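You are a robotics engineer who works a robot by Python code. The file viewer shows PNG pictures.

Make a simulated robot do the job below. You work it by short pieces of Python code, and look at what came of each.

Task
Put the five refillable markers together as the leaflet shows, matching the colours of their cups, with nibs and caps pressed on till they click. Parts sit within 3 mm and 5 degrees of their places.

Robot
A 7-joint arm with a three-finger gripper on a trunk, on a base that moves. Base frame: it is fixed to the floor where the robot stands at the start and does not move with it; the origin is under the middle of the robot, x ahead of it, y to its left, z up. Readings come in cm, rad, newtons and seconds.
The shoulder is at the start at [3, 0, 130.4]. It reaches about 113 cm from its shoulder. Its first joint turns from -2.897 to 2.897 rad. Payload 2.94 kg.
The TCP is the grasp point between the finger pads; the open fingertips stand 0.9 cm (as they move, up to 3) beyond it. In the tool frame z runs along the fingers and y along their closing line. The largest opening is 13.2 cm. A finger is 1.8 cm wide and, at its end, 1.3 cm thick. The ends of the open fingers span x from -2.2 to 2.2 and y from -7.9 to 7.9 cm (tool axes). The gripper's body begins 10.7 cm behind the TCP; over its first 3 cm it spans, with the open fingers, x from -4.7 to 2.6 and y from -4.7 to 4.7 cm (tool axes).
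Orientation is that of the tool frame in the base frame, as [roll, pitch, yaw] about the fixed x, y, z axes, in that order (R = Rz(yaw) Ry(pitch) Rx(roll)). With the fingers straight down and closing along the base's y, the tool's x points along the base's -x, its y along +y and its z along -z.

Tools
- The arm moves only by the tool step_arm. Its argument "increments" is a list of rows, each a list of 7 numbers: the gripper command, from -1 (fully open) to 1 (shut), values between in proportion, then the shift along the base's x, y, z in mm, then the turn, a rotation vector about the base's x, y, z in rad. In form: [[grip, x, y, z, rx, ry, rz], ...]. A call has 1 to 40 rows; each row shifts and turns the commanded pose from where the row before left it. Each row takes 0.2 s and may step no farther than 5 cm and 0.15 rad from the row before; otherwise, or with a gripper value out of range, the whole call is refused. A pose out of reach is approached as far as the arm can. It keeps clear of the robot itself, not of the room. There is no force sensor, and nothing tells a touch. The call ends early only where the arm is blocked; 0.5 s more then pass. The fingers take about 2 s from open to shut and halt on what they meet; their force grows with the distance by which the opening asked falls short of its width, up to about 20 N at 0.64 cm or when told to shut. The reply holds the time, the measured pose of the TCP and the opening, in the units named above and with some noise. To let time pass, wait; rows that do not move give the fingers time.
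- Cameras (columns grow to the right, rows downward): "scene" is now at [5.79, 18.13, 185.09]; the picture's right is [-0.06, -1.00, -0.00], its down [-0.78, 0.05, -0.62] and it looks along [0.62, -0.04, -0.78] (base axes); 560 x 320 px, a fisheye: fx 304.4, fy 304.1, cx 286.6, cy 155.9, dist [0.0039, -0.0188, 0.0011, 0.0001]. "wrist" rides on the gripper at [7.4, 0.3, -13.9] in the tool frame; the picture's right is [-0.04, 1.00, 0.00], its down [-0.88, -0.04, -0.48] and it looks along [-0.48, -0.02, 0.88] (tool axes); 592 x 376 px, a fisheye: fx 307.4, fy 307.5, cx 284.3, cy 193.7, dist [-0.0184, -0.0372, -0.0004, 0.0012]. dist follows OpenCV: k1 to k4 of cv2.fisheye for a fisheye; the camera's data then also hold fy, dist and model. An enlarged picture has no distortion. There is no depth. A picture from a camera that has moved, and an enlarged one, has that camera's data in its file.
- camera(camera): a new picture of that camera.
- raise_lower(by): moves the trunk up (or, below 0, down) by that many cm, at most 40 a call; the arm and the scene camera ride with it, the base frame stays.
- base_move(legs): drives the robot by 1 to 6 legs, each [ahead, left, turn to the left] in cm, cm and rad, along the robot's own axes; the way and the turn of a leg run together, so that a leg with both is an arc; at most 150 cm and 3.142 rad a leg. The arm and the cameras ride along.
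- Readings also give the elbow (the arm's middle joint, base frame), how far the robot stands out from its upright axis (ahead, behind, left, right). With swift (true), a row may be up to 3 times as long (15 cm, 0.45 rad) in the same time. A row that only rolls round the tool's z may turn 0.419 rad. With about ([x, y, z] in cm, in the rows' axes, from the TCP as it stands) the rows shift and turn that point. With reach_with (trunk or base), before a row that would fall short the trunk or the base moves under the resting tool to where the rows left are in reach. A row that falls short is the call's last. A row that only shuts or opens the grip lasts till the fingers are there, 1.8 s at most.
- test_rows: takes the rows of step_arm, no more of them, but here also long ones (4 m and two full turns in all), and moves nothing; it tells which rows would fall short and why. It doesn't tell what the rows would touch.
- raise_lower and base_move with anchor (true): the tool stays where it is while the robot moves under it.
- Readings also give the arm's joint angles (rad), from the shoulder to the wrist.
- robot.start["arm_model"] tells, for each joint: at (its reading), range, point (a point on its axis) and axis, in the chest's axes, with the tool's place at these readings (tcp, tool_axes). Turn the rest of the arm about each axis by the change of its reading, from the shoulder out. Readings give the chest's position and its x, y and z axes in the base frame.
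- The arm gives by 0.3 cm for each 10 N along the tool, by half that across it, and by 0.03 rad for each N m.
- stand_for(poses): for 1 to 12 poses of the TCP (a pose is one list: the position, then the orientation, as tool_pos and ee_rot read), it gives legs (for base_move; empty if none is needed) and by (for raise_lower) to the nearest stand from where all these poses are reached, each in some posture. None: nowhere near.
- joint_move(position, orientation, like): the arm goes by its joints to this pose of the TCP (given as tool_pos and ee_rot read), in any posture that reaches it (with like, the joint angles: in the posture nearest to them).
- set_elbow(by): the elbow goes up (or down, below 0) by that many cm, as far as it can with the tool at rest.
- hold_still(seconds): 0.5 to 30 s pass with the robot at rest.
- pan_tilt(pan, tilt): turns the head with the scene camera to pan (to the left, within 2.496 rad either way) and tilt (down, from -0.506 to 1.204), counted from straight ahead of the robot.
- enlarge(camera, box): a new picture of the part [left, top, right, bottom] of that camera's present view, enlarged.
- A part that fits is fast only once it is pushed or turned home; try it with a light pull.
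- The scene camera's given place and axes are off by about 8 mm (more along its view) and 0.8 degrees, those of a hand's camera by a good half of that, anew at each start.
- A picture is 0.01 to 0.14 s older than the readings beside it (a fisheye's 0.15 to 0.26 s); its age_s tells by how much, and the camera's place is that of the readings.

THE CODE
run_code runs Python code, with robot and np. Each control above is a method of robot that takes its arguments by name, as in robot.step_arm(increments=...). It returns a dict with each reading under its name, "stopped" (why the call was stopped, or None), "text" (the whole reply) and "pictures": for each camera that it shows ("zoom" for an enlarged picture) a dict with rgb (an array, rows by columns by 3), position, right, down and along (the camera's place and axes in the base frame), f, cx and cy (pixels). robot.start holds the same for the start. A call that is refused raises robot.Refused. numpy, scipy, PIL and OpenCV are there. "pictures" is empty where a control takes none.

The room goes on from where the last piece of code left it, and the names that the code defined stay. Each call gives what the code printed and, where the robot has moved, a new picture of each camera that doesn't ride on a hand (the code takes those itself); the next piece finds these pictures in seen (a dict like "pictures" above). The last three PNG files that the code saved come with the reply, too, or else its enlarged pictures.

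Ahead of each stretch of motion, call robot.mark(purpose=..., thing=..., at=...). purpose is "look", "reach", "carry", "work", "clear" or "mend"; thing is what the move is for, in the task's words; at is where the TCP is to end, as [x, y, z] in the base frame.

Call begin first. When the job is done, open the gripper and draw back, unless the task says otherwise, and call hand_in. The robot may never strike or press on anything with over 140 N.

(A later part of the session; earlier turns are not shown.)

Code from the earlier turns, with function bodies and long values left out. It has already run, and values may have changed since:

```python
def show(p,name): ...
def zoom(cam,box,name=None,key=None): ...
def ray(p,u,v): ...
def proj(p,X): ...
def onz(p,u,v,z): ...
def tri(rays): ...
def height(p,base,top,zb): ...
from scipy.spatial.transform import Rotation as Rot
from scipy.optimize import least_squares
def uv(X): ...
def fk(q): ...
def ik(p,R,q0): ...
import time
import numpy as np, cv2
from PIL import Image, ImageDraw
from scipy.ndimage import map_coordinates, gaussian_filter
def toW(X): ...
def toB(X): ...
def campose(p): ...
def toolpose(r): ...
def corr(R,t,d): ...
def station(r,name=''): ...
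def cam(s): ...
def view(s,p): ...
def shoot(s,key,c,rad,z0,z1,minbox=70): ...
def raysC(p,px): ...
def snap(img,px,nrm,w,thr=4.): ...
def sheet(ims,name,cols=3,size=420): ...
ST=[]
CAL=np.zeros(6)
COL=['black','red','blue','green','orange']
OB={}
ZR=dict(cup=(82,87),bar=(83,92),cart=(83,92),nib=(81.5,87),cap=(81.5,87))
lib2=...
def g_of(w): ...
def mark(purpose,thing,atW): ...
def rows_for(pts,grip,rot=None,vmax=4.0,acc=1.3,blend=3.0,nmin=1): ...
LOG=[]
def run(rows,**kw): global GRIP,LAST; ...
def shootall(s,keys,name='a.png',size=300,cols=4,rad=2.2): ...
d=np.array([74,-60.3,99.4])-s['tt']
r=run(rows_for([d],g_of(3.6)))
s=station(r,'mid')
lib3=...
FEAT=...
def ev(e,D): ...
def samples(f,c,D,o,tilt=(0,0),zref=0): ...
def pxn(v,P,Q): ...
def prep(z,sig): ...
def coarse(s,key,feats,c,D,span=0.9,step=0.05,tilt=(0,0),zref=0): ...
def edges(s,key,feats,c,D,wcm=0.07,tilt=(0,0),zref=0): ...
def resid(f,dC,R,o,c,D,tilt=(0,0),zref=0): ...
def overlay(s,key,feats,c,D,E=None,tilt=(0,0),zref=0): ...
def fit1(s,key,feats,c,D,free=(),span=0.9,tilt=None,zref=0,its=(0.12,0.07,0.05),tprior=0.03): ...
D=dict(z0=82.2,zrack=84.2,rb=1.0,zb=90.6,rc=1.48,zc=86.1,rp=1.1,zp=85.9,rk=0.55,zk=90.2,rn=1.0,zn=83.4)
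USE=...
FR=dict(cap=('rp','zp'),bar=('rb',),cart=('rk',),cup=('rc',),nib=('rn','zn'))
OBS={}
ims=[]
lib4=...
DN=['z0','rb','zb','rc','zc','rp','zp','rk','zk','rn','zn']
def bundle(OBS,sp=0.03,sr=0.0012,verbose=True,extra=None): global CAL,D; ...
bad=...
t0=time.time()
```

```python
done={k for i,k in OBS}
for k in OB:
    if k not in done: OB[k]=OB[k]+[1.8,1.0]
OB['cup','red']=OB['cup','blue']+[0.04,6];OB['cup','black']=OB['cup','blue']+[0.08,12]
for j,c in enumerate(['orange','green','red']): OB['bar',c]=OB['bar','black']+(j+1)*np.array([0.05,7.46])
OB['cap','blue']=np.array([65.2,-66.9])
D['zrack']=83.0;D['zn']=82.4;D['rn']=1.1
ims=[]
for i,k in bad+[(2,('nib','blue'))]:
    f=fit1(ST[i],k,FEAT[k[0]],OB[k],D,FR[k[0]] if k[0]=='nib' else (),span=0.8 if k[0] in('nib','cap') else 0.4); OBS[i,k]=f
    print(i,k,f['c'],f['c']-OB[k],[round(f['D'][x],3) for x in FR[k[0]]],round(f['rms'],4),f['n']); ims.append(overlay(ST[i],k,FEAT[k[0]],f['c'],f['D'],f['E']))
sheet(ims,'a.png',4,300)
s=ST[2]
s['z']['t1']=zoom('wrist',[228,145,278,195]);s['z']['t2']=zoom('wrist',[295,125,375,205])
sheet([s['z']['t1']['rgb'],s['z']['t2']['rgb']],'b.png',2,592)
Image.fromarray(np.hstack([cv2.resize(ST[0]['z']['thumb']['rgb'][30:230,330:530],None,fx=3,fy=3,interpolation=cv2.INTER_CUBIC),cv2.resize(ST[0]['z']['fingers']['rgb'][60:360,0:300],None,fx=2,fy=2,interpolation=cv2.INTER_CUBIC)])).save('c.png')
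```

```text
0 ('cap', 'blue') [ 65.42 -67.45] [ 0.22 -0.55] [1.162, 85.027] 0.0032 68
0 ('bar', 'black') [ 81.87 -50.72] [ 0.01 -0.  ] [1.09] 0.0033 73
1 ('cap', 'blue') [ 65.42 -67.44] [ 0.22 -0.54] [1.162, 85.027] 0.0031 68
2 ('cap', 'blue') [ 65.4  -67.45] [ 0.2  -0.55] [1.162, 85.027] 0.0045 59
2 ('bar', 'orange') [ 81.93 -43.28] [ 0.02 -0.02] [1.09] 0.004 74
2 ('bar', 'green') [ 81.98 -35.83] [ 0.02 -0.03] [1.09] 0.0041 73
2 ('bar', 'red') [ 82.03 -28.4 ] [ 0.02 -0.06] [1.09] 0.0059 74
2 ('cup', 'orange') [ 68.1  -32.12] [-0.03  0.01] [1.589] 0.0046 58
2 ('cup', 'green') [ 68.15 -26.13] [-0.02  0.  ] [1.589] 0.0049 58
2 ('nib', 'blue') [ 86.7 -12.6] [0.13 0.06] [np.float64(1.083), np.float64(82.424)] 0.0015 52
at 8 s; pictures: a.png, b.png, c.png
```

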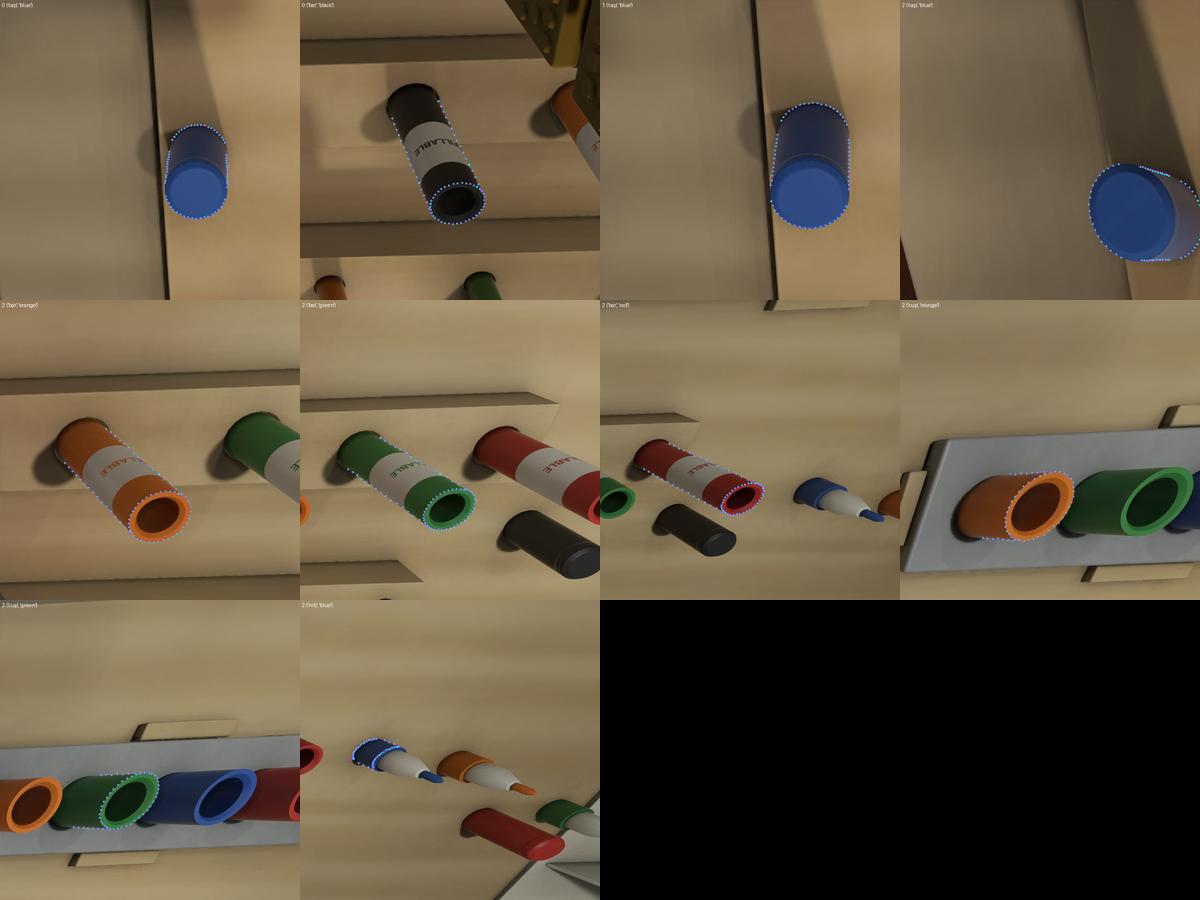

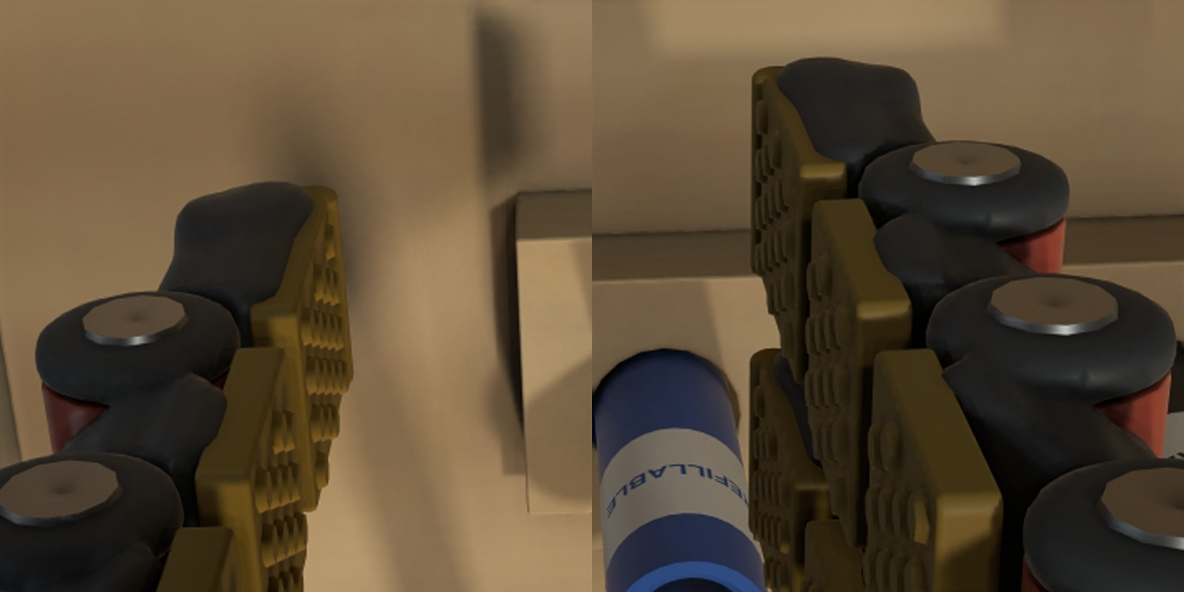

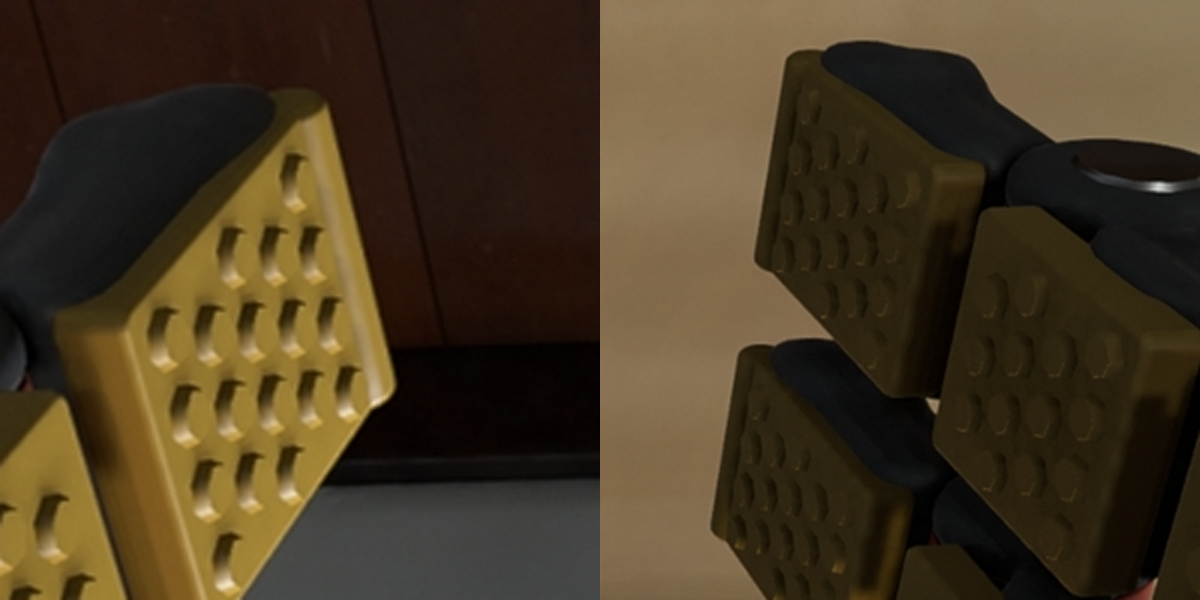

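```python
OB['nib','blue']=OBS[2,('nib','blue')]['c'];OB['cap','blue']=OBS[0,('cap','blue')]['c']
bundle(OBS)
def extr():
    Rs=Rot.from_matrix([s['Rt'].T@s['Rc'] for s in ST]); ts=np.array([s['Rt'].T@(s['tc']-s['tt']) for s in ST]); return Rs.mean().as_matrix(),ts.mean(0),ts.std(0)
RE,tE,sdE=extr(); print(RE,tE,sdE)
FO=[(ST[0]['z']['thumb'],13.18,-1,[(0,1,438.1,60.4),(0,-1,462.4,160.4)]),
    (ST[0]['z']['fingers'],13.18,1,[(1,1,94,86),(1,-1,77,192),(-1,1,70,233),(-1,-1,54.5,326)]),
    (ST[2]['z']['t1'],3.6,-1,[(0,1,335,187),(0,-1,354,378)]),
    (ST[2]['z']['t2'],3.6,1,[(1,1,160,69),(1,-1,160,272),(-1,1,159,351),(-1,-1,158,528)])]
def ffun(x):
    R=RE@Rot.from_rotvec(x[3:6]).as_matrix(); t=x[:3]; out=[]
    for z,op,sg,L in FO:
        for fi,e,u_,v_ in L:
            P=np.array([fi*x[6]+e*x[7],sg*(op/2+x[8]),0.9 if op>13 else x[9]]); c=R.T@(P-t)
            out+=[(z['cx']+z['f']*c[0]/c[2]-u_)/z['f']*c[2],(z['cy']+z['f']*c[1]/c[2]-v_)/z['f']*c[2]]
    return np.r_[np.array(out)/0.02,(x[3:6]-CAL[3:6])/0.003,x[8]/0.05]
so=least_squares(ffun,np.r_[tE,0,0,0,1.3,0.85,0,2.8]); 
with np.printoptions(precision=3): print(so.x,np.sqrt(np.diag(np.linalg.inv(so.jac.T@so.jac))),so.fun); print('cam offset',RE.T@(so.x[:3]-tE))
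```

```text
CAL [-0.0058  0.059  -0.1202 -0.0019 -0.0001 -0.0032] +- [0.3    0.2879 0.2571 0.0011 0.0014 0.0022]
{'z0': (80.775, 0.25), 'rb': (1.089, 0.0), 'zb': (89.263, 0.25), 'rc': (1.587, 0.0), 'zc': (85.122, 0.25), 'rp': (1.164, 0.0), 'zp': (84.76, 0.25), 'rk': (0.667, 0.0), 'zk': (89.315, 0.25), 'rn': (1.085, 0.01), 'zn': (82.155, 0.25)}
0 [ 0.0464 -0.0146 -0.0214  0.0003  0.0006 -0.001 ]
1 [-0.039   0.0373  0.0041 -0.0009 -0.0001  0.0011]
2 [-0.0075 -0.0221  0.0161  0.0005 -0.0005 -0.0003]
worst [((0, ('cart', 'green')), 0.008), ((0, ('cart', 'orange')), 0.008), ((0, ('bar', 'blue')), 0.007), ((2, ('cup', 'green')), 0.006), ((0, ('cap', 'orange')), 0.006)]
[[-0.04 -0.88 -0.47]
 [ 1.   -0.04 -0.02]
 [-0.   -0.47  0.88]] [  7.21   0.41 -14.03] [0.05 0.04 0.05]
[  7.621   0.085 -14.538  -0.002  -0.001  -0.      1.294   0.911   0.018   3.026] [0.048 0.056 0.045 0.003 0.003 0.001 0.008 0.007 0.012 0.034] [-0.246 -0.236 -0.065 -0.11  -0.083  0.302 -0.331  0.245 -0.13   0.559  0.337 -0.602  0.531 -0.443 -0.161  0.572  0.602 -0.099 -0.151 -0.379 -0.02  -0.089
 -0.284  0.278  0.043 -0.272  0.99   0.351]
cam offset [-0.343 -0.105 -0.637]
at 8 s; pictures: none, as the robot has not moved
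```

```python
CALT=RE.T@(so.x[:3]-tE); tC=so.x[:3].copy(); RC=RE@Rot.from_rotvec(so.x[3:6]).as_matrix()
lib4=lib4.replace("x[:3]/0.3,x[3:6]/0.007","(x[:3]-CALT)/0.05,(x[3:6]-CALR)/0.002"); CALR=so.x[3:6].copy(); exec(lib4)
bundle(OBS)
lib5=r'''
TIP=3.03
def tool(s):
    R,t=cam(s); Rt=R@RC.T; return Rt,t-Rt@tC
def tip(s):
    R,t=tool(s); return t+R[:,2]*TIP
def Rdown(yaw=0.): return Rot.from_euler('z',yaw).as_matrix()@np.diag([-1.,1,-1])
def go(tgt,grip,via=(),R=None,name='',pre=(),post=(),**kw):
    """fingertip mid point to tgt (table frame), by way of via; R: orientation to take on the way"""
    s=ST[-1]; Rt,t=tool(s); p0=t+Rt[:,2]*TIP; rot=None; Rn=Rt
    if R is not None: rot=Rot.from_matrix(R@Rt.T).as_rotvec(); Rn=R
    pts=[np.asarray(p,float)-Rn[:,2]*TIP-t for p in list(via)+[tgt]]
    rows=list(pre)+rows_for(pts,grip,rot,**kw)+list(post)
    r=run(rows); s=station(r,name); R2,_=tool(s)
    print(f"[{s['id']}] {name} t={r['time']} tip",tip(s),'err',tip(s)-tgt,'axis(deg)',np.degrees(R2[:2,2]),'open',r['opening'],'rows',len(rows))
    return s
def squeeze(g,name='grip',n=0):
    r=run([[g,0,0,0,0,0,0]]*(1+n)); s=station(r,name); print(f"[{s['id']}] {name} t={r['time']} tip",tip(s),'open',r['opening']); return s
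def look(s,keys,name='a.png',span=0.3,add=True,size=330,cols=4,free=False,rad=1.8):
    ims=[];out={}
    for k in keys:
        z=shoot(s,k,OB[k],rad,*ZR[k[0]],minbox=50)
        if z is None: continue
        f=fit1(s,k,FEAT[k[0]],OB[k],D,FR[k[0]] if free else (),span=span); out[k]=f
        print(k,f['c'],'d',f['c']-OB[k],'rms',round(f['rms'],4),f['n'],[round(float(f['D'][x]),3) for x in FR[k[0]]] if free else ''); ims.append(overlay(s,k,FEAT[k[0]],f['c'],f['D'],f['E']))
        if add and f['rms']<0.009 and np.linalg.norm(f['c']-OB[k])<span*1.3: OBS[s['id'],k]=f
    if name: sheet(ims,name,cols,size)
    return out
def full(s,name): Image.fromarray(s['full']['rgb']).resize((1184,752),Image.LANCZOS).save(name)
'''
exec(lib5)
D['zrack']=D['z0']+2.0
ZR=dict(cup=(D['z0']+1,D['zc']+.3),bar=(D['z0']+2,D['zb']+.3),cart=(D['z0']+2,D['zk']+1),nib=(D['z0'],D['z0']+4.3),cap=(D['z0'],D['zp']+.3))
print(tip(ST[-1]),tool(ST[-1]),ST[-1]['tt'])
k=('cart','orange')
mark('reach','orange cartridge',[*OB[k],D['zk']+2.3+TIP])
s=go([*OB[k],D['zk']+2.3],g_of(3.6),R=Rdown(),name='over orange cart')
look(s,[('cart','orange'),('cart','red'),('bar','orange'),('bar','black'),('bar','blue'),('bar','green'),('cart','black'),('cart','blue')])
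full(s,'b.png')
```

```text
CAL [-0.3428 -0.1079 -0.6317 -0.0018 -0.0008 -0.0016] +- [0.05   0.0499 0.0497 0.001  0.0011 0.0014]
{'z0': (81.127, 0.09), 'rb': (1.09, 0.0), 'zb': (89.608, 0.09), 'rc': (1.588, 0.0), 'zc': (85.476, 0.09), 'rp': (1.164, 0.0), 'zp': (85.114, 0.09), 'rk': (0.668, 0.0), 'zk': (89.659, 0.11), 'rn': (1.085, 0.01), 'zn': (82.507, 0.09)}
0 [ 0.0515 -0.0198 -0.0252  0.0003  0.0006 -0.0011]
1 [-0.0332  0.0334  0.0054 -0.0007  0.      0.001 ]
2 [-0.0183 -0.0146  0.0216  0.0004 -0.0006 -0.0004]
worst [((0, ('cart', 'orange')), 0.008), ((0, ('cart', 'green')), 0.008), ((0, ('bar', 'blue')), 0.007), ((2, ('cup', 'green')), 0.006), ((0, ('cap', 'orange')), 0.006)]
[ 73.94 -60.19  96.36] (array([[-1.,  0.,  0.],
       [ 0.,  1., -0.],
       [-0., -0., -1.]]), array([ 73.94, -60.18,  99.39])) [ 73.91 -60.12  99.38]
[3] over orange cart t=9.6 tip [ 92.16 -54.02  91.9 ] err [-0.19  0.12 -0.05] axis(deg) [-0.26  0.  ] open 3.6 rows 8
('cart', 'orange') [ 92.52 -54.03] d [0.17 0.11] rms 0.014 54 
('cart', 'red') [ 92.48 -61.45] d [0.2  0.14] rms 0.0108 54 
('bar', 'orange') [ 81.7  -43.52] d [0.12 0.07] rms 0.0065 74 
('bar', 'black') [ 81.76 -51.13] d [ 0.25 -0.09] rms 0.0119 54 
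('bar', 'blue') [ 81.6  -58.42] d [0.14 0.09] rms 0.0039 74 
('bar', 'green') [ 81.75 -36.06] d [0.1  0.07] rms 0.0057 74 
('cart', 'black') [ 92.64 -39.16] d [0.16 0.11] rms 0.0062 54 
('cart', 'blue') [ 92.7 -31.7] d [0.15 0.13] rms 0.0056 54
at 10 s; pictures: scene, a.png, b.png
```

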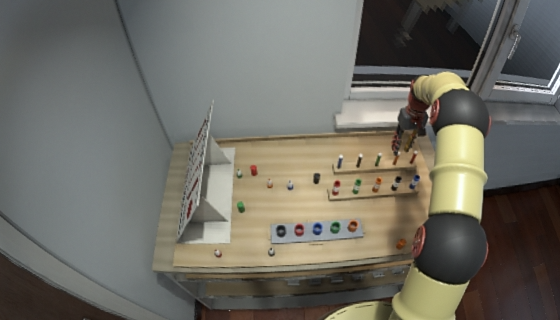

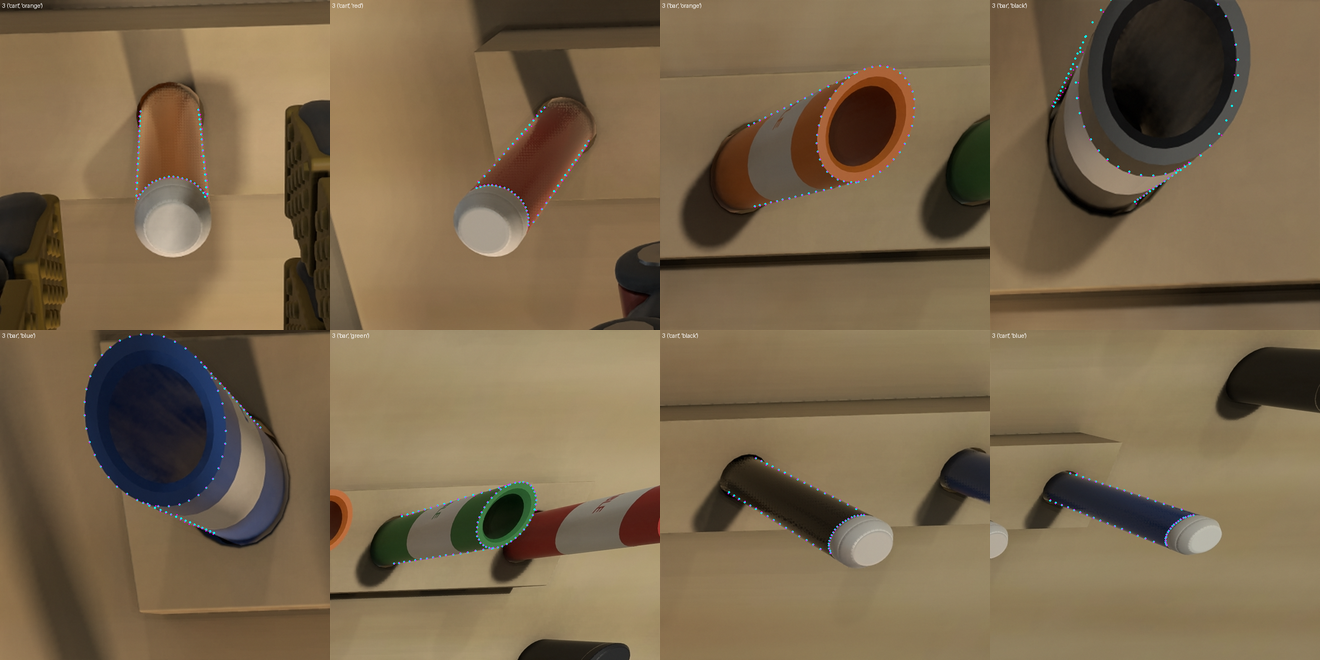

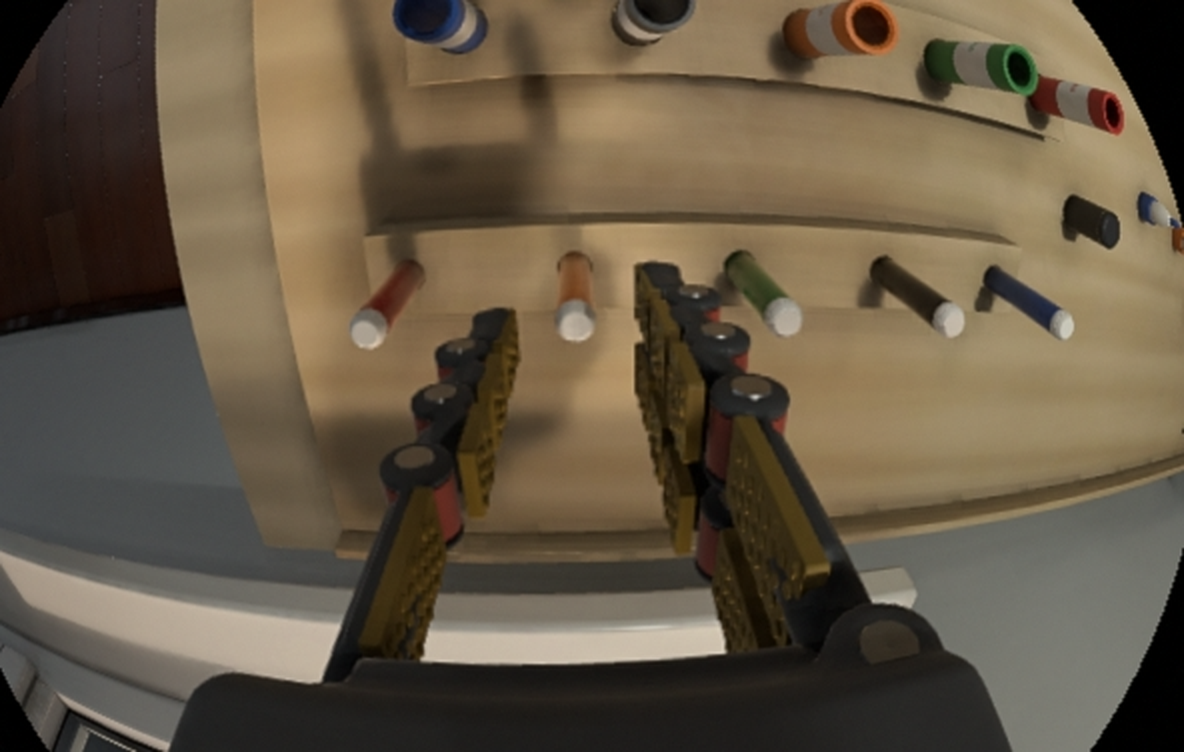

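```python
D.update(rk2=0.68,rkt=0.48,zkt=D['zk']+0.6)
DN=['z0','rb','zb','rc','zc','rp','zp','rk','zk','rn','zn','rk2','rkt','zkt']
FEAT['cart']=[('side','rk','zrack+0.5','zk-0.7'),('circ','rk2','zk','near')]
s=ST[3]
shoot(s,('cart','green'),OB['cart','green'],1.8,*ZR['cart'],minbox=50)
for (i,k) in list(OBS)+[(3,('cart',c)) for c in ('orange','red','green')]:
    if k[0]=='cart': OBS[i,k]=fit1(ST[i],k,FEAT['cart'],OB[k],D,('rk','rk2'),span=0.3); print(i,k,OBS[i,k]['rms'],OBS[i,k]['D']['rk'],OBS[i,k]['D']['rk2'])
bundle(OBS,sp=0.06,sr=0.002)
print(tip(s),OB['cart','orange'])
ims=[]
for k in [('cart','orange'),('cart','green'),('cart','black'),('cart','blue')]:
    z=shoot(s,(k,'top'),OB[k],1.0,D['zk']-.5,D['zk']+1,minbox=30)
    ims.append(overlay(s,(k,'top'),FEAT['cart']+[('circ','rkt','zkt','all')],OB[k],D))
sheet(ims,'a.png',2,500)
```

```text
0 ('cart', 'red') 0.0048493579245665885 0.6642184203799836 0.675408307843195
0 ('cart', 'orange') 0.007852211727935019 0.6668250053539668 0.6723597100059049
0 ('cart', 'green') 0.006215666290870947 0.6720904568346925 0.7248566155457097
2 ('cart', 'red') 0.002421746464955299 0.6678619706308134 0.6767407489237897
2 ('cart', 'black') 0.0030905824609051813 0.6704261645357238 0.6728415094354107
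2 ('cart', 'blue') 0.004182942735929118 0.6679878651115314 0.709510478313757
3 ('cart', 'black') 0.003803400597686886 0.6742634730122838 0.6799091761187822
3 ('cart', 'blue') 0.004438818238096156 0.6707641704269254 0.6739251527445388
3 ('cart', 'orange') 0.002690093093476978 0.6903020074998769 0.7018400918822515
3 ('cart', 'red') 0.005523294139764712 0.6889868915731087 0.6814953125567897
3 ('cart', 'green') 0.002775025257876116 0.6813325183320009 0.6800369429129806
CAL [-0.3428 -0.1047 -0.6376 -0.0008 -0.0012 -0.0019] +- [0.05   0.0499 0.0497 0.001  0.0011 0.0014]
{'z0': (81.036, 0.09), 'rb': (1.094, 0.0), 'zb': (89.533, 0.08), 'rc': (1.589, 0.0), 'zc': (85.43, 0.09), 'rp': (1.168, 0.0), 'zp': (85.037, 0.08), 'rk': (0.676, 0.0), 'zk': (89.523, 0.08), 'rn': (1.087, 0.01), 'zn': (82.42, 0.09), 'rk2': (0.686, 0.01), 'rkt': (0.48, 1.0), 'zkt': (90.259, 1.0)}
0 [ 0.0918  0.008  -0.0567  0.0004 -0.     -0.0016]
1 [-0.0405  0.0412  0.0066 -0.0007  0.0004  0.0006]
2 [-0.018  -0.0306  0.0459 -0.001   0.0003 -0.0012]
3 [-0.0333 -0.0178  0.0027  0.0023 -0.0009  0.0005]
worst [((3, ('cart', 'orange')), 0.015), ((0, ('cart', 'green')), 0.009), ((0, ('cart', 'orange')), 0.008), ((3, ('cart', 'red')), 0.008), ((2, ('cart', 'blue')), 0.008)]
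[ 92.09 -54.07  91.88] [ 92.5  -54.08]
at 10 s; pictures: a.png
```

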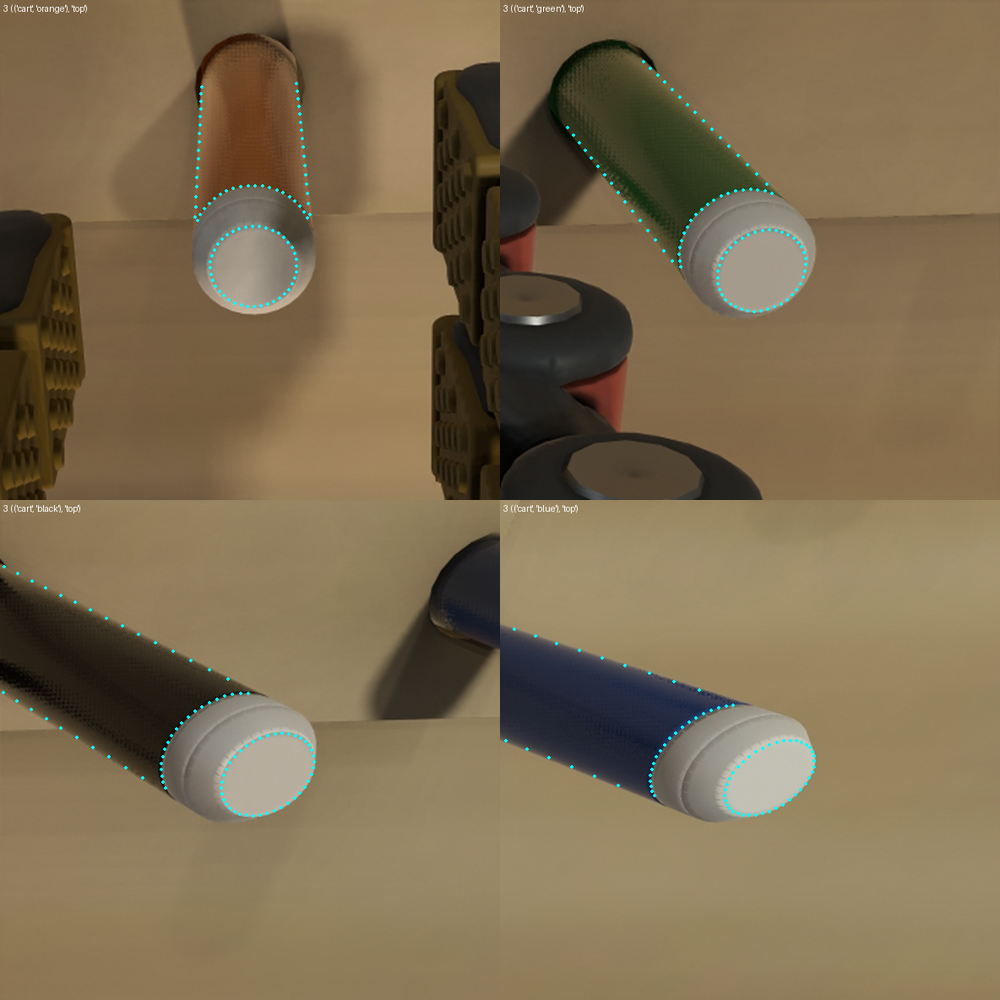

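```python
k=('cart','orange')
mark('reach','orange cartridge',[*OB[k],D['zkt']-1.5+TIP])
s=go([*OB[k],D['zkt']-1.5],g_of(3.6),R=Rdown(),name='at orange cart')
look(s,[('cart','orange'),('cart','red'),('cart','green'),('cart','black'),('cart','blue')],cols=5,size=280,add=False,free=True)
z=zoom('wrist',[235,120,345,230],'b.png')
```

```text
[4] at orange cart t=10.6 tip [ 92.52 -54.18  88.9 ] err [ 0.02 -0.09  0.14] axis(deg) [0.23 0.6 ] open 3.6 rows 3
('cart', 'orange') [ 92.37 -54.17] d [-0.12 -0.08] rms 0.0029 55 [0.692]
('cart', 'red') [ 92.33 -61.65] d [-0.12 -0.08] rms 0.0084 55 [0.683]
('cart', 'green') [ 92.44 -46.69] d [-0.12 -0.09] rms 0.0058 55 [0.677]
('cart', 'black') [ 92.5  -39.19] d [-0.12 -0.07] rms 0.0036 55 [0.677]
('cart', 'blue') [ 92.56 -31.68] d [-0.12 -0.04] rms 0.0024 55 [0.676]
at 11 s; pictures: scene, a.png, b.png
```

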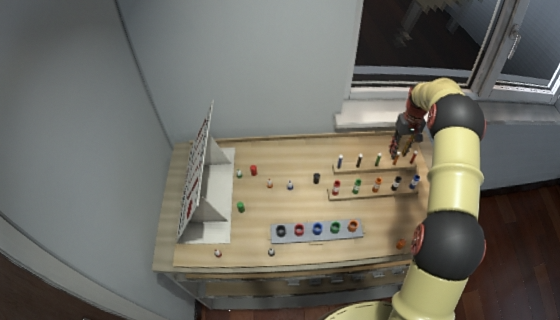

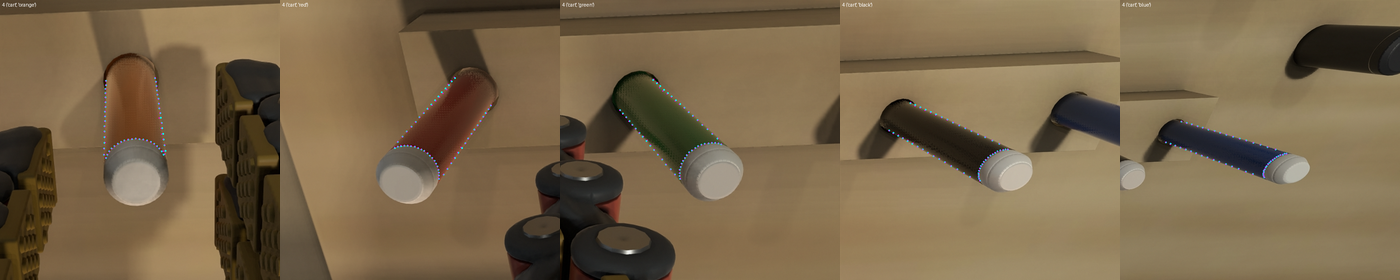

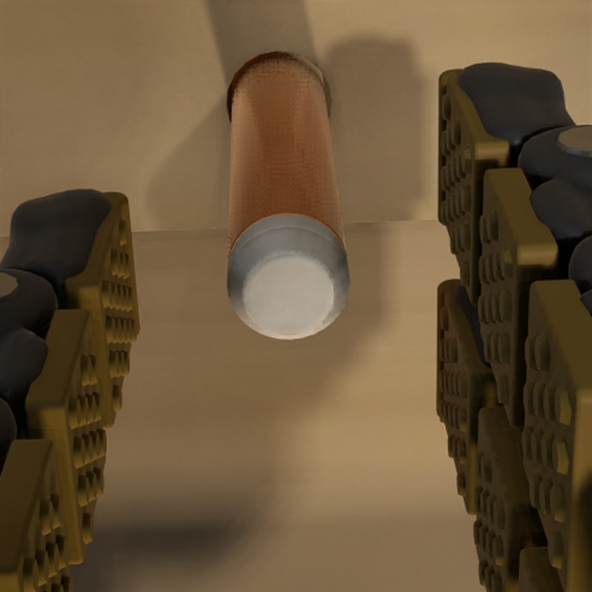

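```python
lib6=r'''
from scipy.sparse import lil_matrix
SP,SR=0.06,0.003
def rob(e): return np.sign(e)*np.sqrt(np.log1p((e/0.015)**2))*0.015/0.03
def localize(s,F):
    def fun(x):
        R,o=corr(*corr(s['Rc'],s['tc'],CAL),x)
        return np.concatenate([rob(resid(ft,d,R,o,OB[k],D)) for k,f in F.items() for ft,d,m in f['E'] if len(d)]+[x/np.r_[[SP]*3,[SR]*3]])
    so=least_squares(fun,s['d'],x_scale='jac'); s['d']=so.x
    return float(np.median(np.abs(so.fun))*0.03)
def bundle(OBS,verbose=True):
    global CAL,D
    ks=sorted({k for i,k in OBS}); ss=sorted({i for i,k in OBS}); nD=len(DN)
    x0=np.r_[CAL,[D[n] for n in DN],np.concatenate([OB[k] for k in ks]),np.concatenate([ST[i]['d'] for i in ss])]
    o1=6+nD;o2=o1+2*len(ks); N=len(x0); items=list(OBS.items())
    sig=np.r_[[0.05]*3,[0.002]*3,[1.]*nD,[3.]*(2*len(ks)),([SP]*3+[SR]*3)*len(ss)]; xp=x0.copy(); xp[:3]=CALT; xp[3:6]=CALR; xp[o2:]=0
    def one(x,it):
        (i,k),f=it; DD=dict(D);DD.update(zip(DN,x[6:o1])); j=ks.index(k); m=ss.index(i)
        R,o=corr(*corr(ST[i]['Rc'],ST[i]['tc'],x[:6]),x[o2+6*m:o2+6*m+6])
        return np.concatenate([resid(ft,d,R,o,x[o1+2*j:o1+2*j+2],DD) for ft,d,_ in f['E'] if len(d)])
    x=x0.copy()
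    for n_ in range(5):
        H=np.diag(1/sig**2); g=(x-xp)/sig**2; med=[]
        for it in items:
            (i,k),f=it; j=ks.index(k); m=ss.index(i); e=one(x,it); med.append(((i,k),round(float(np.median(np.abs(e))),3)))
            nm={t for ft,_,_ in f['E'] for t in ft[1:3]}
            idx=list(range(6))+[6+a for a,n in enumerate(DN) if n in nm]+[o1+2*j,o1+2*j+1]+list(range(o2+6*m,o2+6*m+6)); J=[]
            for a in idx:
                y=x.copy();y[a]+=1e-5;J.append((one(y,it)-e)/1e-5)
            J=np.array(J).T; w=1/(1+(e/0.015)**2)/0.03**2
            H[np.ix_(idx,idx)]+=J.T@(w[:,None]*J); g[idx]+=J.T@(w*e)
        x=x-np.linalg.solve(H,g)
    CAL=x[:6].copy(); D.update({n:float(v) for n,v in zip(DN,x[6:o1])})
    for j,k in enumerate(ks): OB[k]=x[o1+2*j:o1+2*j+2].copy()
    for j,i in enumerate(ss): ST[i]['d']=x[o2+6*j:o2+6*j+6].copy()
    if verbose:
        with np.printoptions(precision=4):
            print('CAL',CAL); print({n:round(D[n],3) for n in DN})
            for i in ss[-5:]: print(i,ST[i]['d'])
            print('worst',sorted(med,key=lambda t:-t[1])[:4])
def pose(s):
    R,t=tool(s); print(f"  [{s['id']}] tip",tip(s),'axis(deg)',np.degrees(R[:2,2]),'yaw',round(np.degrees(np.arctan2(-R[0,1],R[1,1])),2))
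'''
exec(lib6)
for c in COL:
    OBS[4,('cart',c)]=fit1(s,('cart',c),FEAT['cart'],OB['cart',c],D,('rk','rk2'),span=0.3)
t0=time.time();bundle(OBS);print(time.time()-t0)
for s_ in ST:
    R,t=tool(s_); pose(s_)
    with np.printoptions(precision=4): print('   reading err',s_['tt']-t,Rot.from_matrix(s_['Rt']@R.T).as_rotvec(),' cam err',s_['tc']-s_['Rc']@RE.T@tE-t,Rot.from_matrix(s_['Rc']@RE.T@R.T).as_rotvec())
print(OB['cart','orange'],OB['bar','orange'])
```

```text
CAL [-0.3419 -0.1064 -0.635  -0.0007 -0.0015 -0.0014]
{'z0': 81.101, 'rb': 1.091, 'zb': 89.577, 'rc': 1.585, 'zc': 85.487, 'rp': 1.165, 'zp': 85.091, 'rk': 0.675, 'zk': 89.562, 'rn': 1.084, 'zn': 82.481, 'rk2': 0.685, 'rkt': 0.48, 'zkt': 90.259}
0 [ 0.0882  0.0039 -0.0373  0.0004  0.0001 -0.0017]
1 [-0.0433  0.0413  0.0071 -0.0007  0.0005  0.0006]
2 [-0.0385 -0.0495  0.033  -0.0007  0.0003 -0.0013]
3 [-0.0748 -0.0581 -0.0253  0.0029 -0.0009  0.0002]
4 [ 0.0696  0.0608  0.0248  0.0006 -0.0012 -0.0005]
worst [((4, ('cart', 'orange')), 0.016), ((3, ('cart', 'orange')), 0.014), ((0, ('cart', 'green')), 0.01), ((2, ('cart', 'blue')), 0.009)]
2.4970359802246094
  [0] tip [ 56.64 -66.04 106.46] axis(deg) [-0.16  0.06] yaw 0.11
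   reading err [ 0.0659 -0.0833 -0.033 ] [ 0.0026  0.0002 -0.0013]  cam err [ 0.0339 -0.0825 -0.0208] [ 0.0017 -0.0016 -0.0023]
  [1] tip [ 56.67 -66.03  96.51] axis(deg) [-0.1   0.04] yaw 0.1
   reading err [-0.0188  0.0091  0.0502] [ 0.0008 -0.0008 -0.0011]  cam err [-0.0319  0.0453 -0.0085] [ 0.0003 -0.0004 -0.0005]
  [2] tip [ 73.92 -60.2   96.34] axis(deg) [ 0.01 -0.15] yaw -0.11
   reading err [-0.0088  0.0782  0.0105] [-0.     -0.0018 -0.0025]  cam err [0.036  0.0412 0.0575] [ 0.0014 -0.0004 -0.0021]
  [3] tip [ 92.02 -54.11  91.87] axis(deg) [-0.49 -0.05] yaw 0.34
   reading err [0.2824 0.0607 0.0281] [ 0.0005 -0.0036 -0.0023]  cam err [0.1259 0.0931 0.0376] [ 0.0016 -0.0041 -0.0001]
  [4] tip [ 92.57 -54.14  88.9 ] axis(deg) [0.18 0.53] yaw -0.21
   reading err [ 0.0678 -0.0473  0.0438] [ 0.0003 -0.0019 -0.0007]  cam err [-0.0419 -0.0404  0.0077] [ 0.0022 -0.0018 -0.0007]
[ 92.41 -54.13] [ 81.55 -43.59]
at 11 s; pictures: none, as the robot has not moved
```

```python
lib7=r'''
def loc(s,keys,name=None,span=0.35,add=True,cols=5,size=280,quiet=True):
    F={};ims=[]
    for k in keys:
        z=shoot(s,k,OB[k],1.8 if k[0]!='cup' else 2.1,*ZR[k[0]],minbox=50)
        if z is None: continue
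        f=fit1(s,k,FEAT[k[0]],OB[k],D,(),span=span); F[k]=f
    dd=np.array([f['c']-OB[k] for k,f in F.items()]); md=np.median(dd,0)
    G={k:f for k,f in F.items() if f['rms']<0.017 and np.linalg.norm(f['c']-OB[k]-md)<0.16}
    e=localize(s,G) if G else None
    for k,f in F.items():
        f2=fit1(s,k,FEAT[k[0]],OB[k] if k in G else f['c'],D,(),span=0,its=(0.06,0.05)); F[k]=f2
        if name: ims.append(overlay(s,k,FEAT[k[0]],f2['c'],D,f2['E']))
        if add and k in G: OBS[s['id'],k]=f2
    print('  loc',e and round(e,4),' '.join(f"{k[0]}-{k[1]}{'' if k in G else '!'}{f['c']-OB[k]}" for k,f in F.items()))
    if name: sheet(ims,name,cols,size)
    pose(s); return F
def row(g,d=(0,0,0),rot=(0,0,0)): return [float(g)]+[float(x) for x in toB(d)*10]+[float(x) for x in toB(rot)]
def do(rows,name=''):
    r=run(rows); s=station(r,name); print(f"[{s['id']}] {name} t={r['time']} tip",tip(s),'open',r['opening']); return s
'''
exec(lib7)
D['zkt']=D['zk']+0.73
mark('reach','orange cartridge',[*OB['cart','orange'],D['zkt']-1.5+TIP])
g=g_of(0.7)
s=do([row(g,(-0.12,0,-0.1)),row(g)],'grip cart')
loc(s,[('cart',c) for c in ('red','green','black','blue')]+[('cap','black')],'a.png')
z=zoom('wrist',[235,120,345,230],'b.png')
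```

```text
[5] grip cart t=11.7 tip [ 92.57 -54.26  88.65] open 1.26
  loc 0.0065 cart-red[0. 0.] cart-green[ 0. -0.] cart-black[ 0. -0.] cart-blue[-0.   -0.01] cap-black[-0.01  0.01]
  [5] tip [ 92.43 -54.18  88.75] axis(deg) [ 0.05 -0.01] yaw -0.21
at 12 s; pictures: scene, a.png, b.png
```

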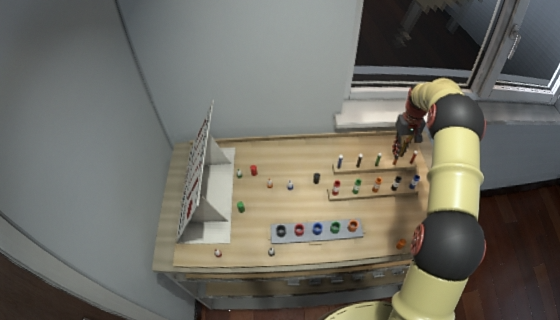

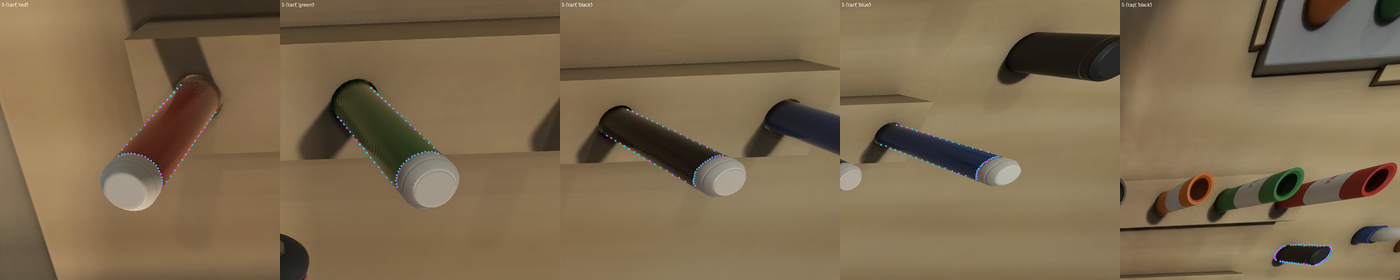

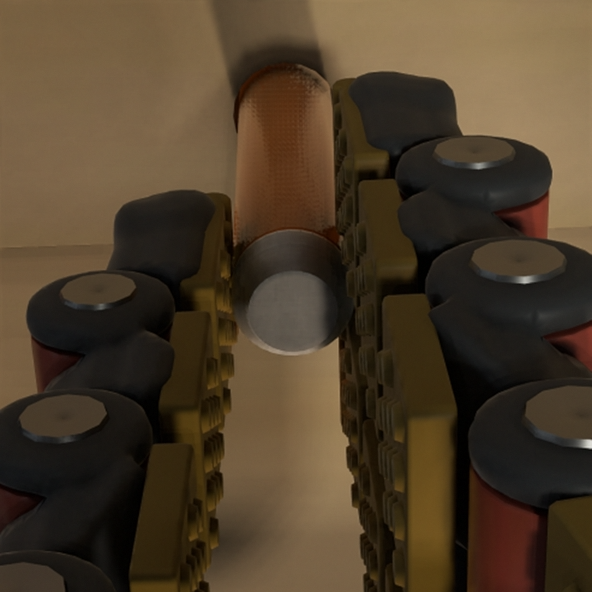

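```python
p0=tip(ST[-1]); HOLD=p0[2]-D['z0']; print(HOLD)
b=OB['bar','orange']; tg=np.r_[b,D['zb']+HOLD+1.0]
mark('carry','orange cartridge',tg+[0,0,TIP])
s=go(tg,GRIP,via=[p0+[0,0,8.5],np.r_[b+[1.5,-1.5],tg[2]+0.6]],name='cart over barrel',post=[row(GRIP)],blend=4)
loc(s,[('bar',c) for c in ('red','green','black','blue')]+[('cup','orange'),('cup','green'),('cart','blue')],'a.png',cols=4)
s['z']['held']=zoom('wrist',[250,95,330,205],'b.png'); full(s,'c.png')
```

```text
7.644963713928249
[6] cart over barrel t=14.6 tip [ 81.53 -43.72  98.19] err [-0.02 -0.13 -0.03] axis(deg) [0.06 0.01] open 1.26 rows 10
  loc 0.0062 bar-red[0.02 0.02] bar-green[0. 0.] bar-black[ 0. -0.] bar-blue[-0.01  0.01] cup-green[-0.   -0.01] cart-blue[-0. -0.]
  [6] tip [ 81.56 -43.59  98.27] axis(deg) [0.1 0.1] yaw -0.16
at 15 s; pictures: scene, a.png, b.png, c.png
```

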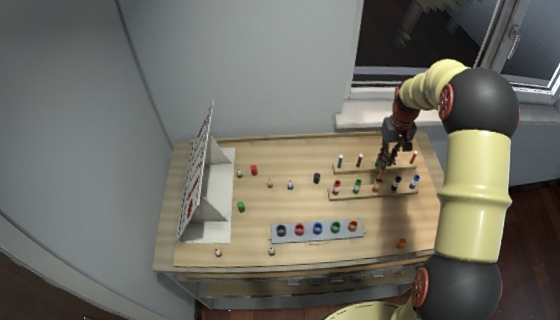

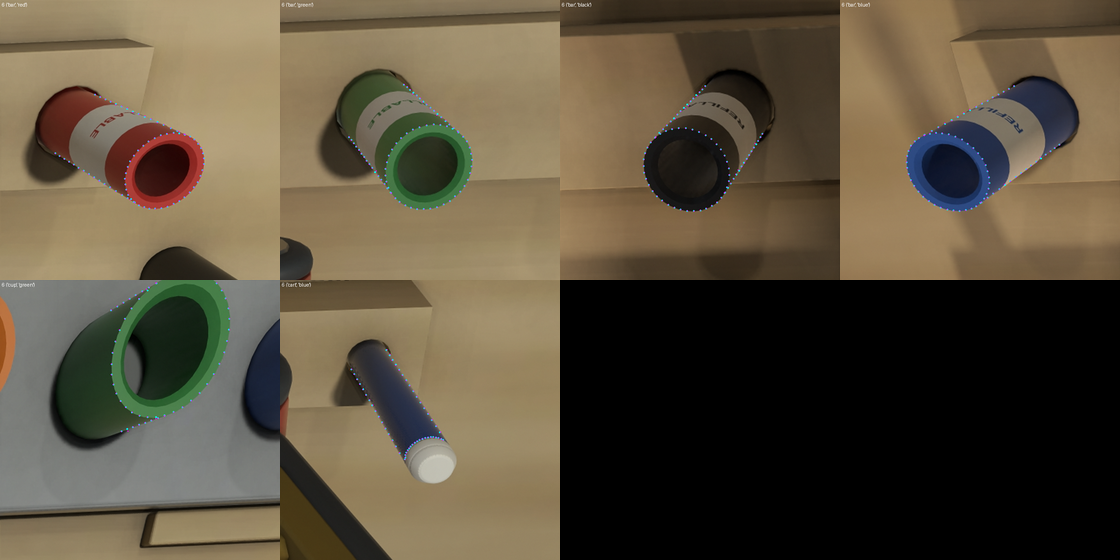

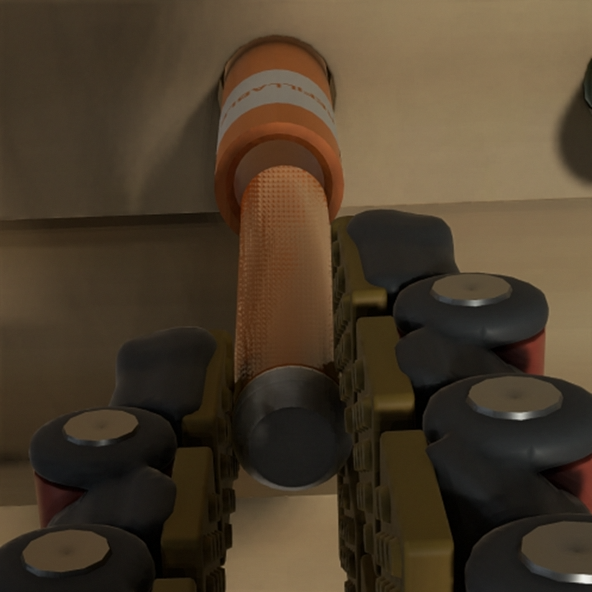

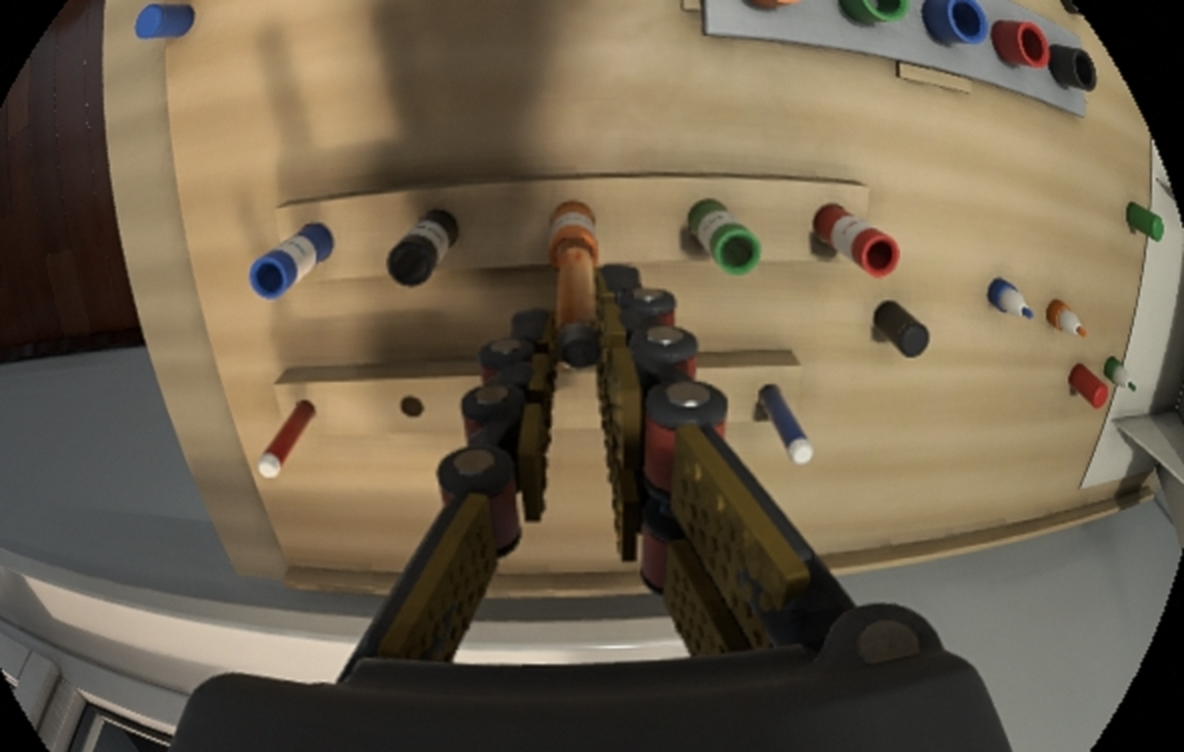

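```python
s=ST[-1]; tp=tip(s)
z=shoot(s,'hc',tp[:2],1.3,D['zb'],tp[2]+1.5,minbox=40)
DD=dict(D,zw=tp[2]+D['zk']-88.75,zbot=tp[2]-HOLD+0.2,rbot=0.68)
ft=[('side','rk','zbot+0.3','zw-2.5'),('circ','rk2','zw','near'),('circ','rk','zbot','near')]
f=fit1(s,'hc',ft,tp[:2],DD,('zbot',),span=0.15,zref=tp[2]); print(f['c'],f['D']['zbot'],DD['zbot'],f['rms'])
f2=fit1(s,'hc',ft,f['c'],DD,(),span=0,tilt=(0,0),zref=tp[2]); print(f2['c'],f2['tilt'],'bottom',f2['c']+f2['tilt']*(-HOLD),f2['rms'])
fb=[('circ','rb','zb',np.linspace(-1.9,1.9,26))]
f3=fit1(s,'hc',fb,OB['bar','orange'],D,(),span=0.1); print('barrel',f3['c'],OB['bar','orange'],f3['rms'])
sheet([overlay(s,'hc',ft,f['c'],f['D'],f['E']),overlay(s,'hc',fb,f3['c'],D,f3['E'])],'a.png',2,592)
zoom('scene',[362,150,402,200],'b.png');
```

```text
[ 81.53 -43.53] 90.7605158063083 90.82043217418885 0.006424220483638538
[ 81.53 -43.54] [ 0. -0.] bottom [ 81.51 -43.52] 0.007303385364190116
barrel [ 81.55 -43.59] [ 81.55 -43.59] 0.001788305804357709
at 15 s; pictures: a.png, b.png
```

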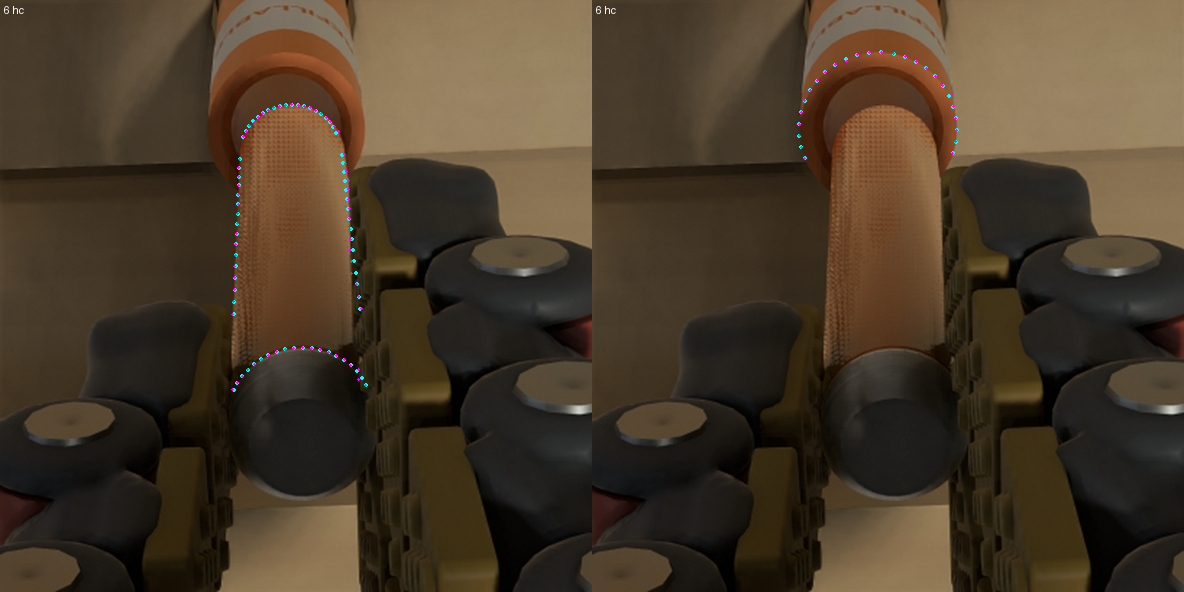

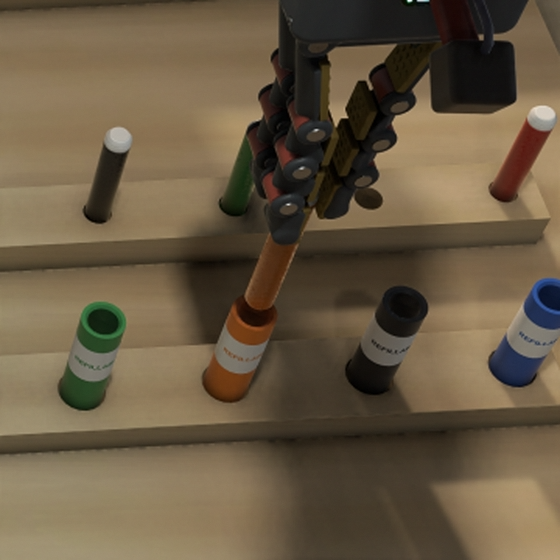

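```python
s=ST[-1]; tp=tip(s); off=OB['bar','orange']-np.array([81.52,-43.525])
mark('carry','orange cartridge',[*(tp[:2]+off),D['zb']+0.25+TIP])
s=do([row(GRIP,(off[0],off[1],-0.4)),row(GRIP,(0,0,-0.5)),row(GRIP,(0,0,-0.6)),row(GRIP,(0,0,-0.7))],'enter')
loc(s,[('bar',c) for c in ('red','green','black','blue')])
s['z']['held']=zoom('wrist',[250,95,330,205],'b.png')
```

```text
[7] enter t=15.9 tip [ 81.61 -43.71  96.  ] open 1.26
  loc 0.0037 bar-red[ 0. -0.] bar-green[-0. -0.] bar-black[0. 0.] bar-blue[-0. -0.]
  [7] tip [ 81.58 -43.78  96.06] axis(deg) [ 0.05 -0.02] yaw -0.19
at 16 s; pictures: scene, b.png
```

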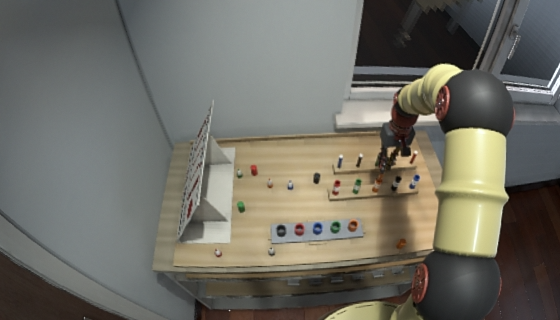

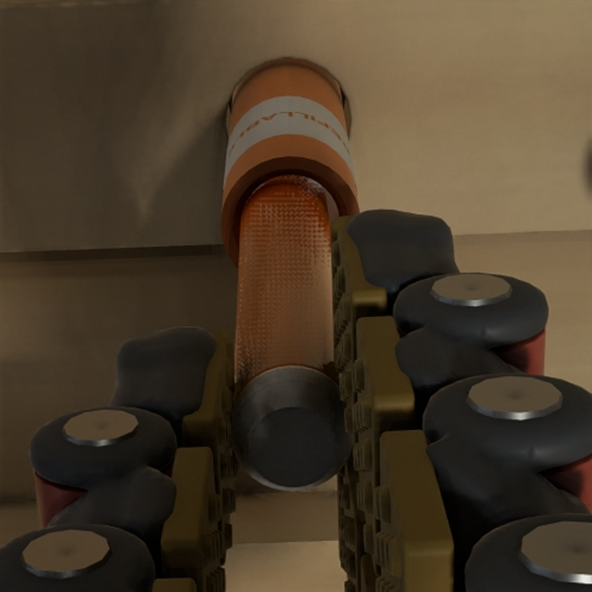

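```python
s=go([81.57,-43.65,D['zb']+0.25],GRIP,name='cart down',vmax=1.6,acc=0.7)
loc(s,[('bar',c) for c in ('red','green','black','blue')])
s['z']['held']=zoom('wrist',[250,95,330,205],'b.png')
```

```text
[8] cart down t=17.7 tip [ 81.52 -43.69  89.75] err [-0.05 -0.04 -0.08] axis(deg) [0.25 0.08] open 1.26 rows 6
  loc 0.0036 bar-red[0. 0.] bar-green[-0.01 -0.  ] bar-black[0. 0.] bar-blue[-0.  0.]
  [8] tip [ 81.51 -43.67  89.84] axis(deg) [0.3  0.07] yaw -0.17
at 18 s; pictures: scene, b.png
```

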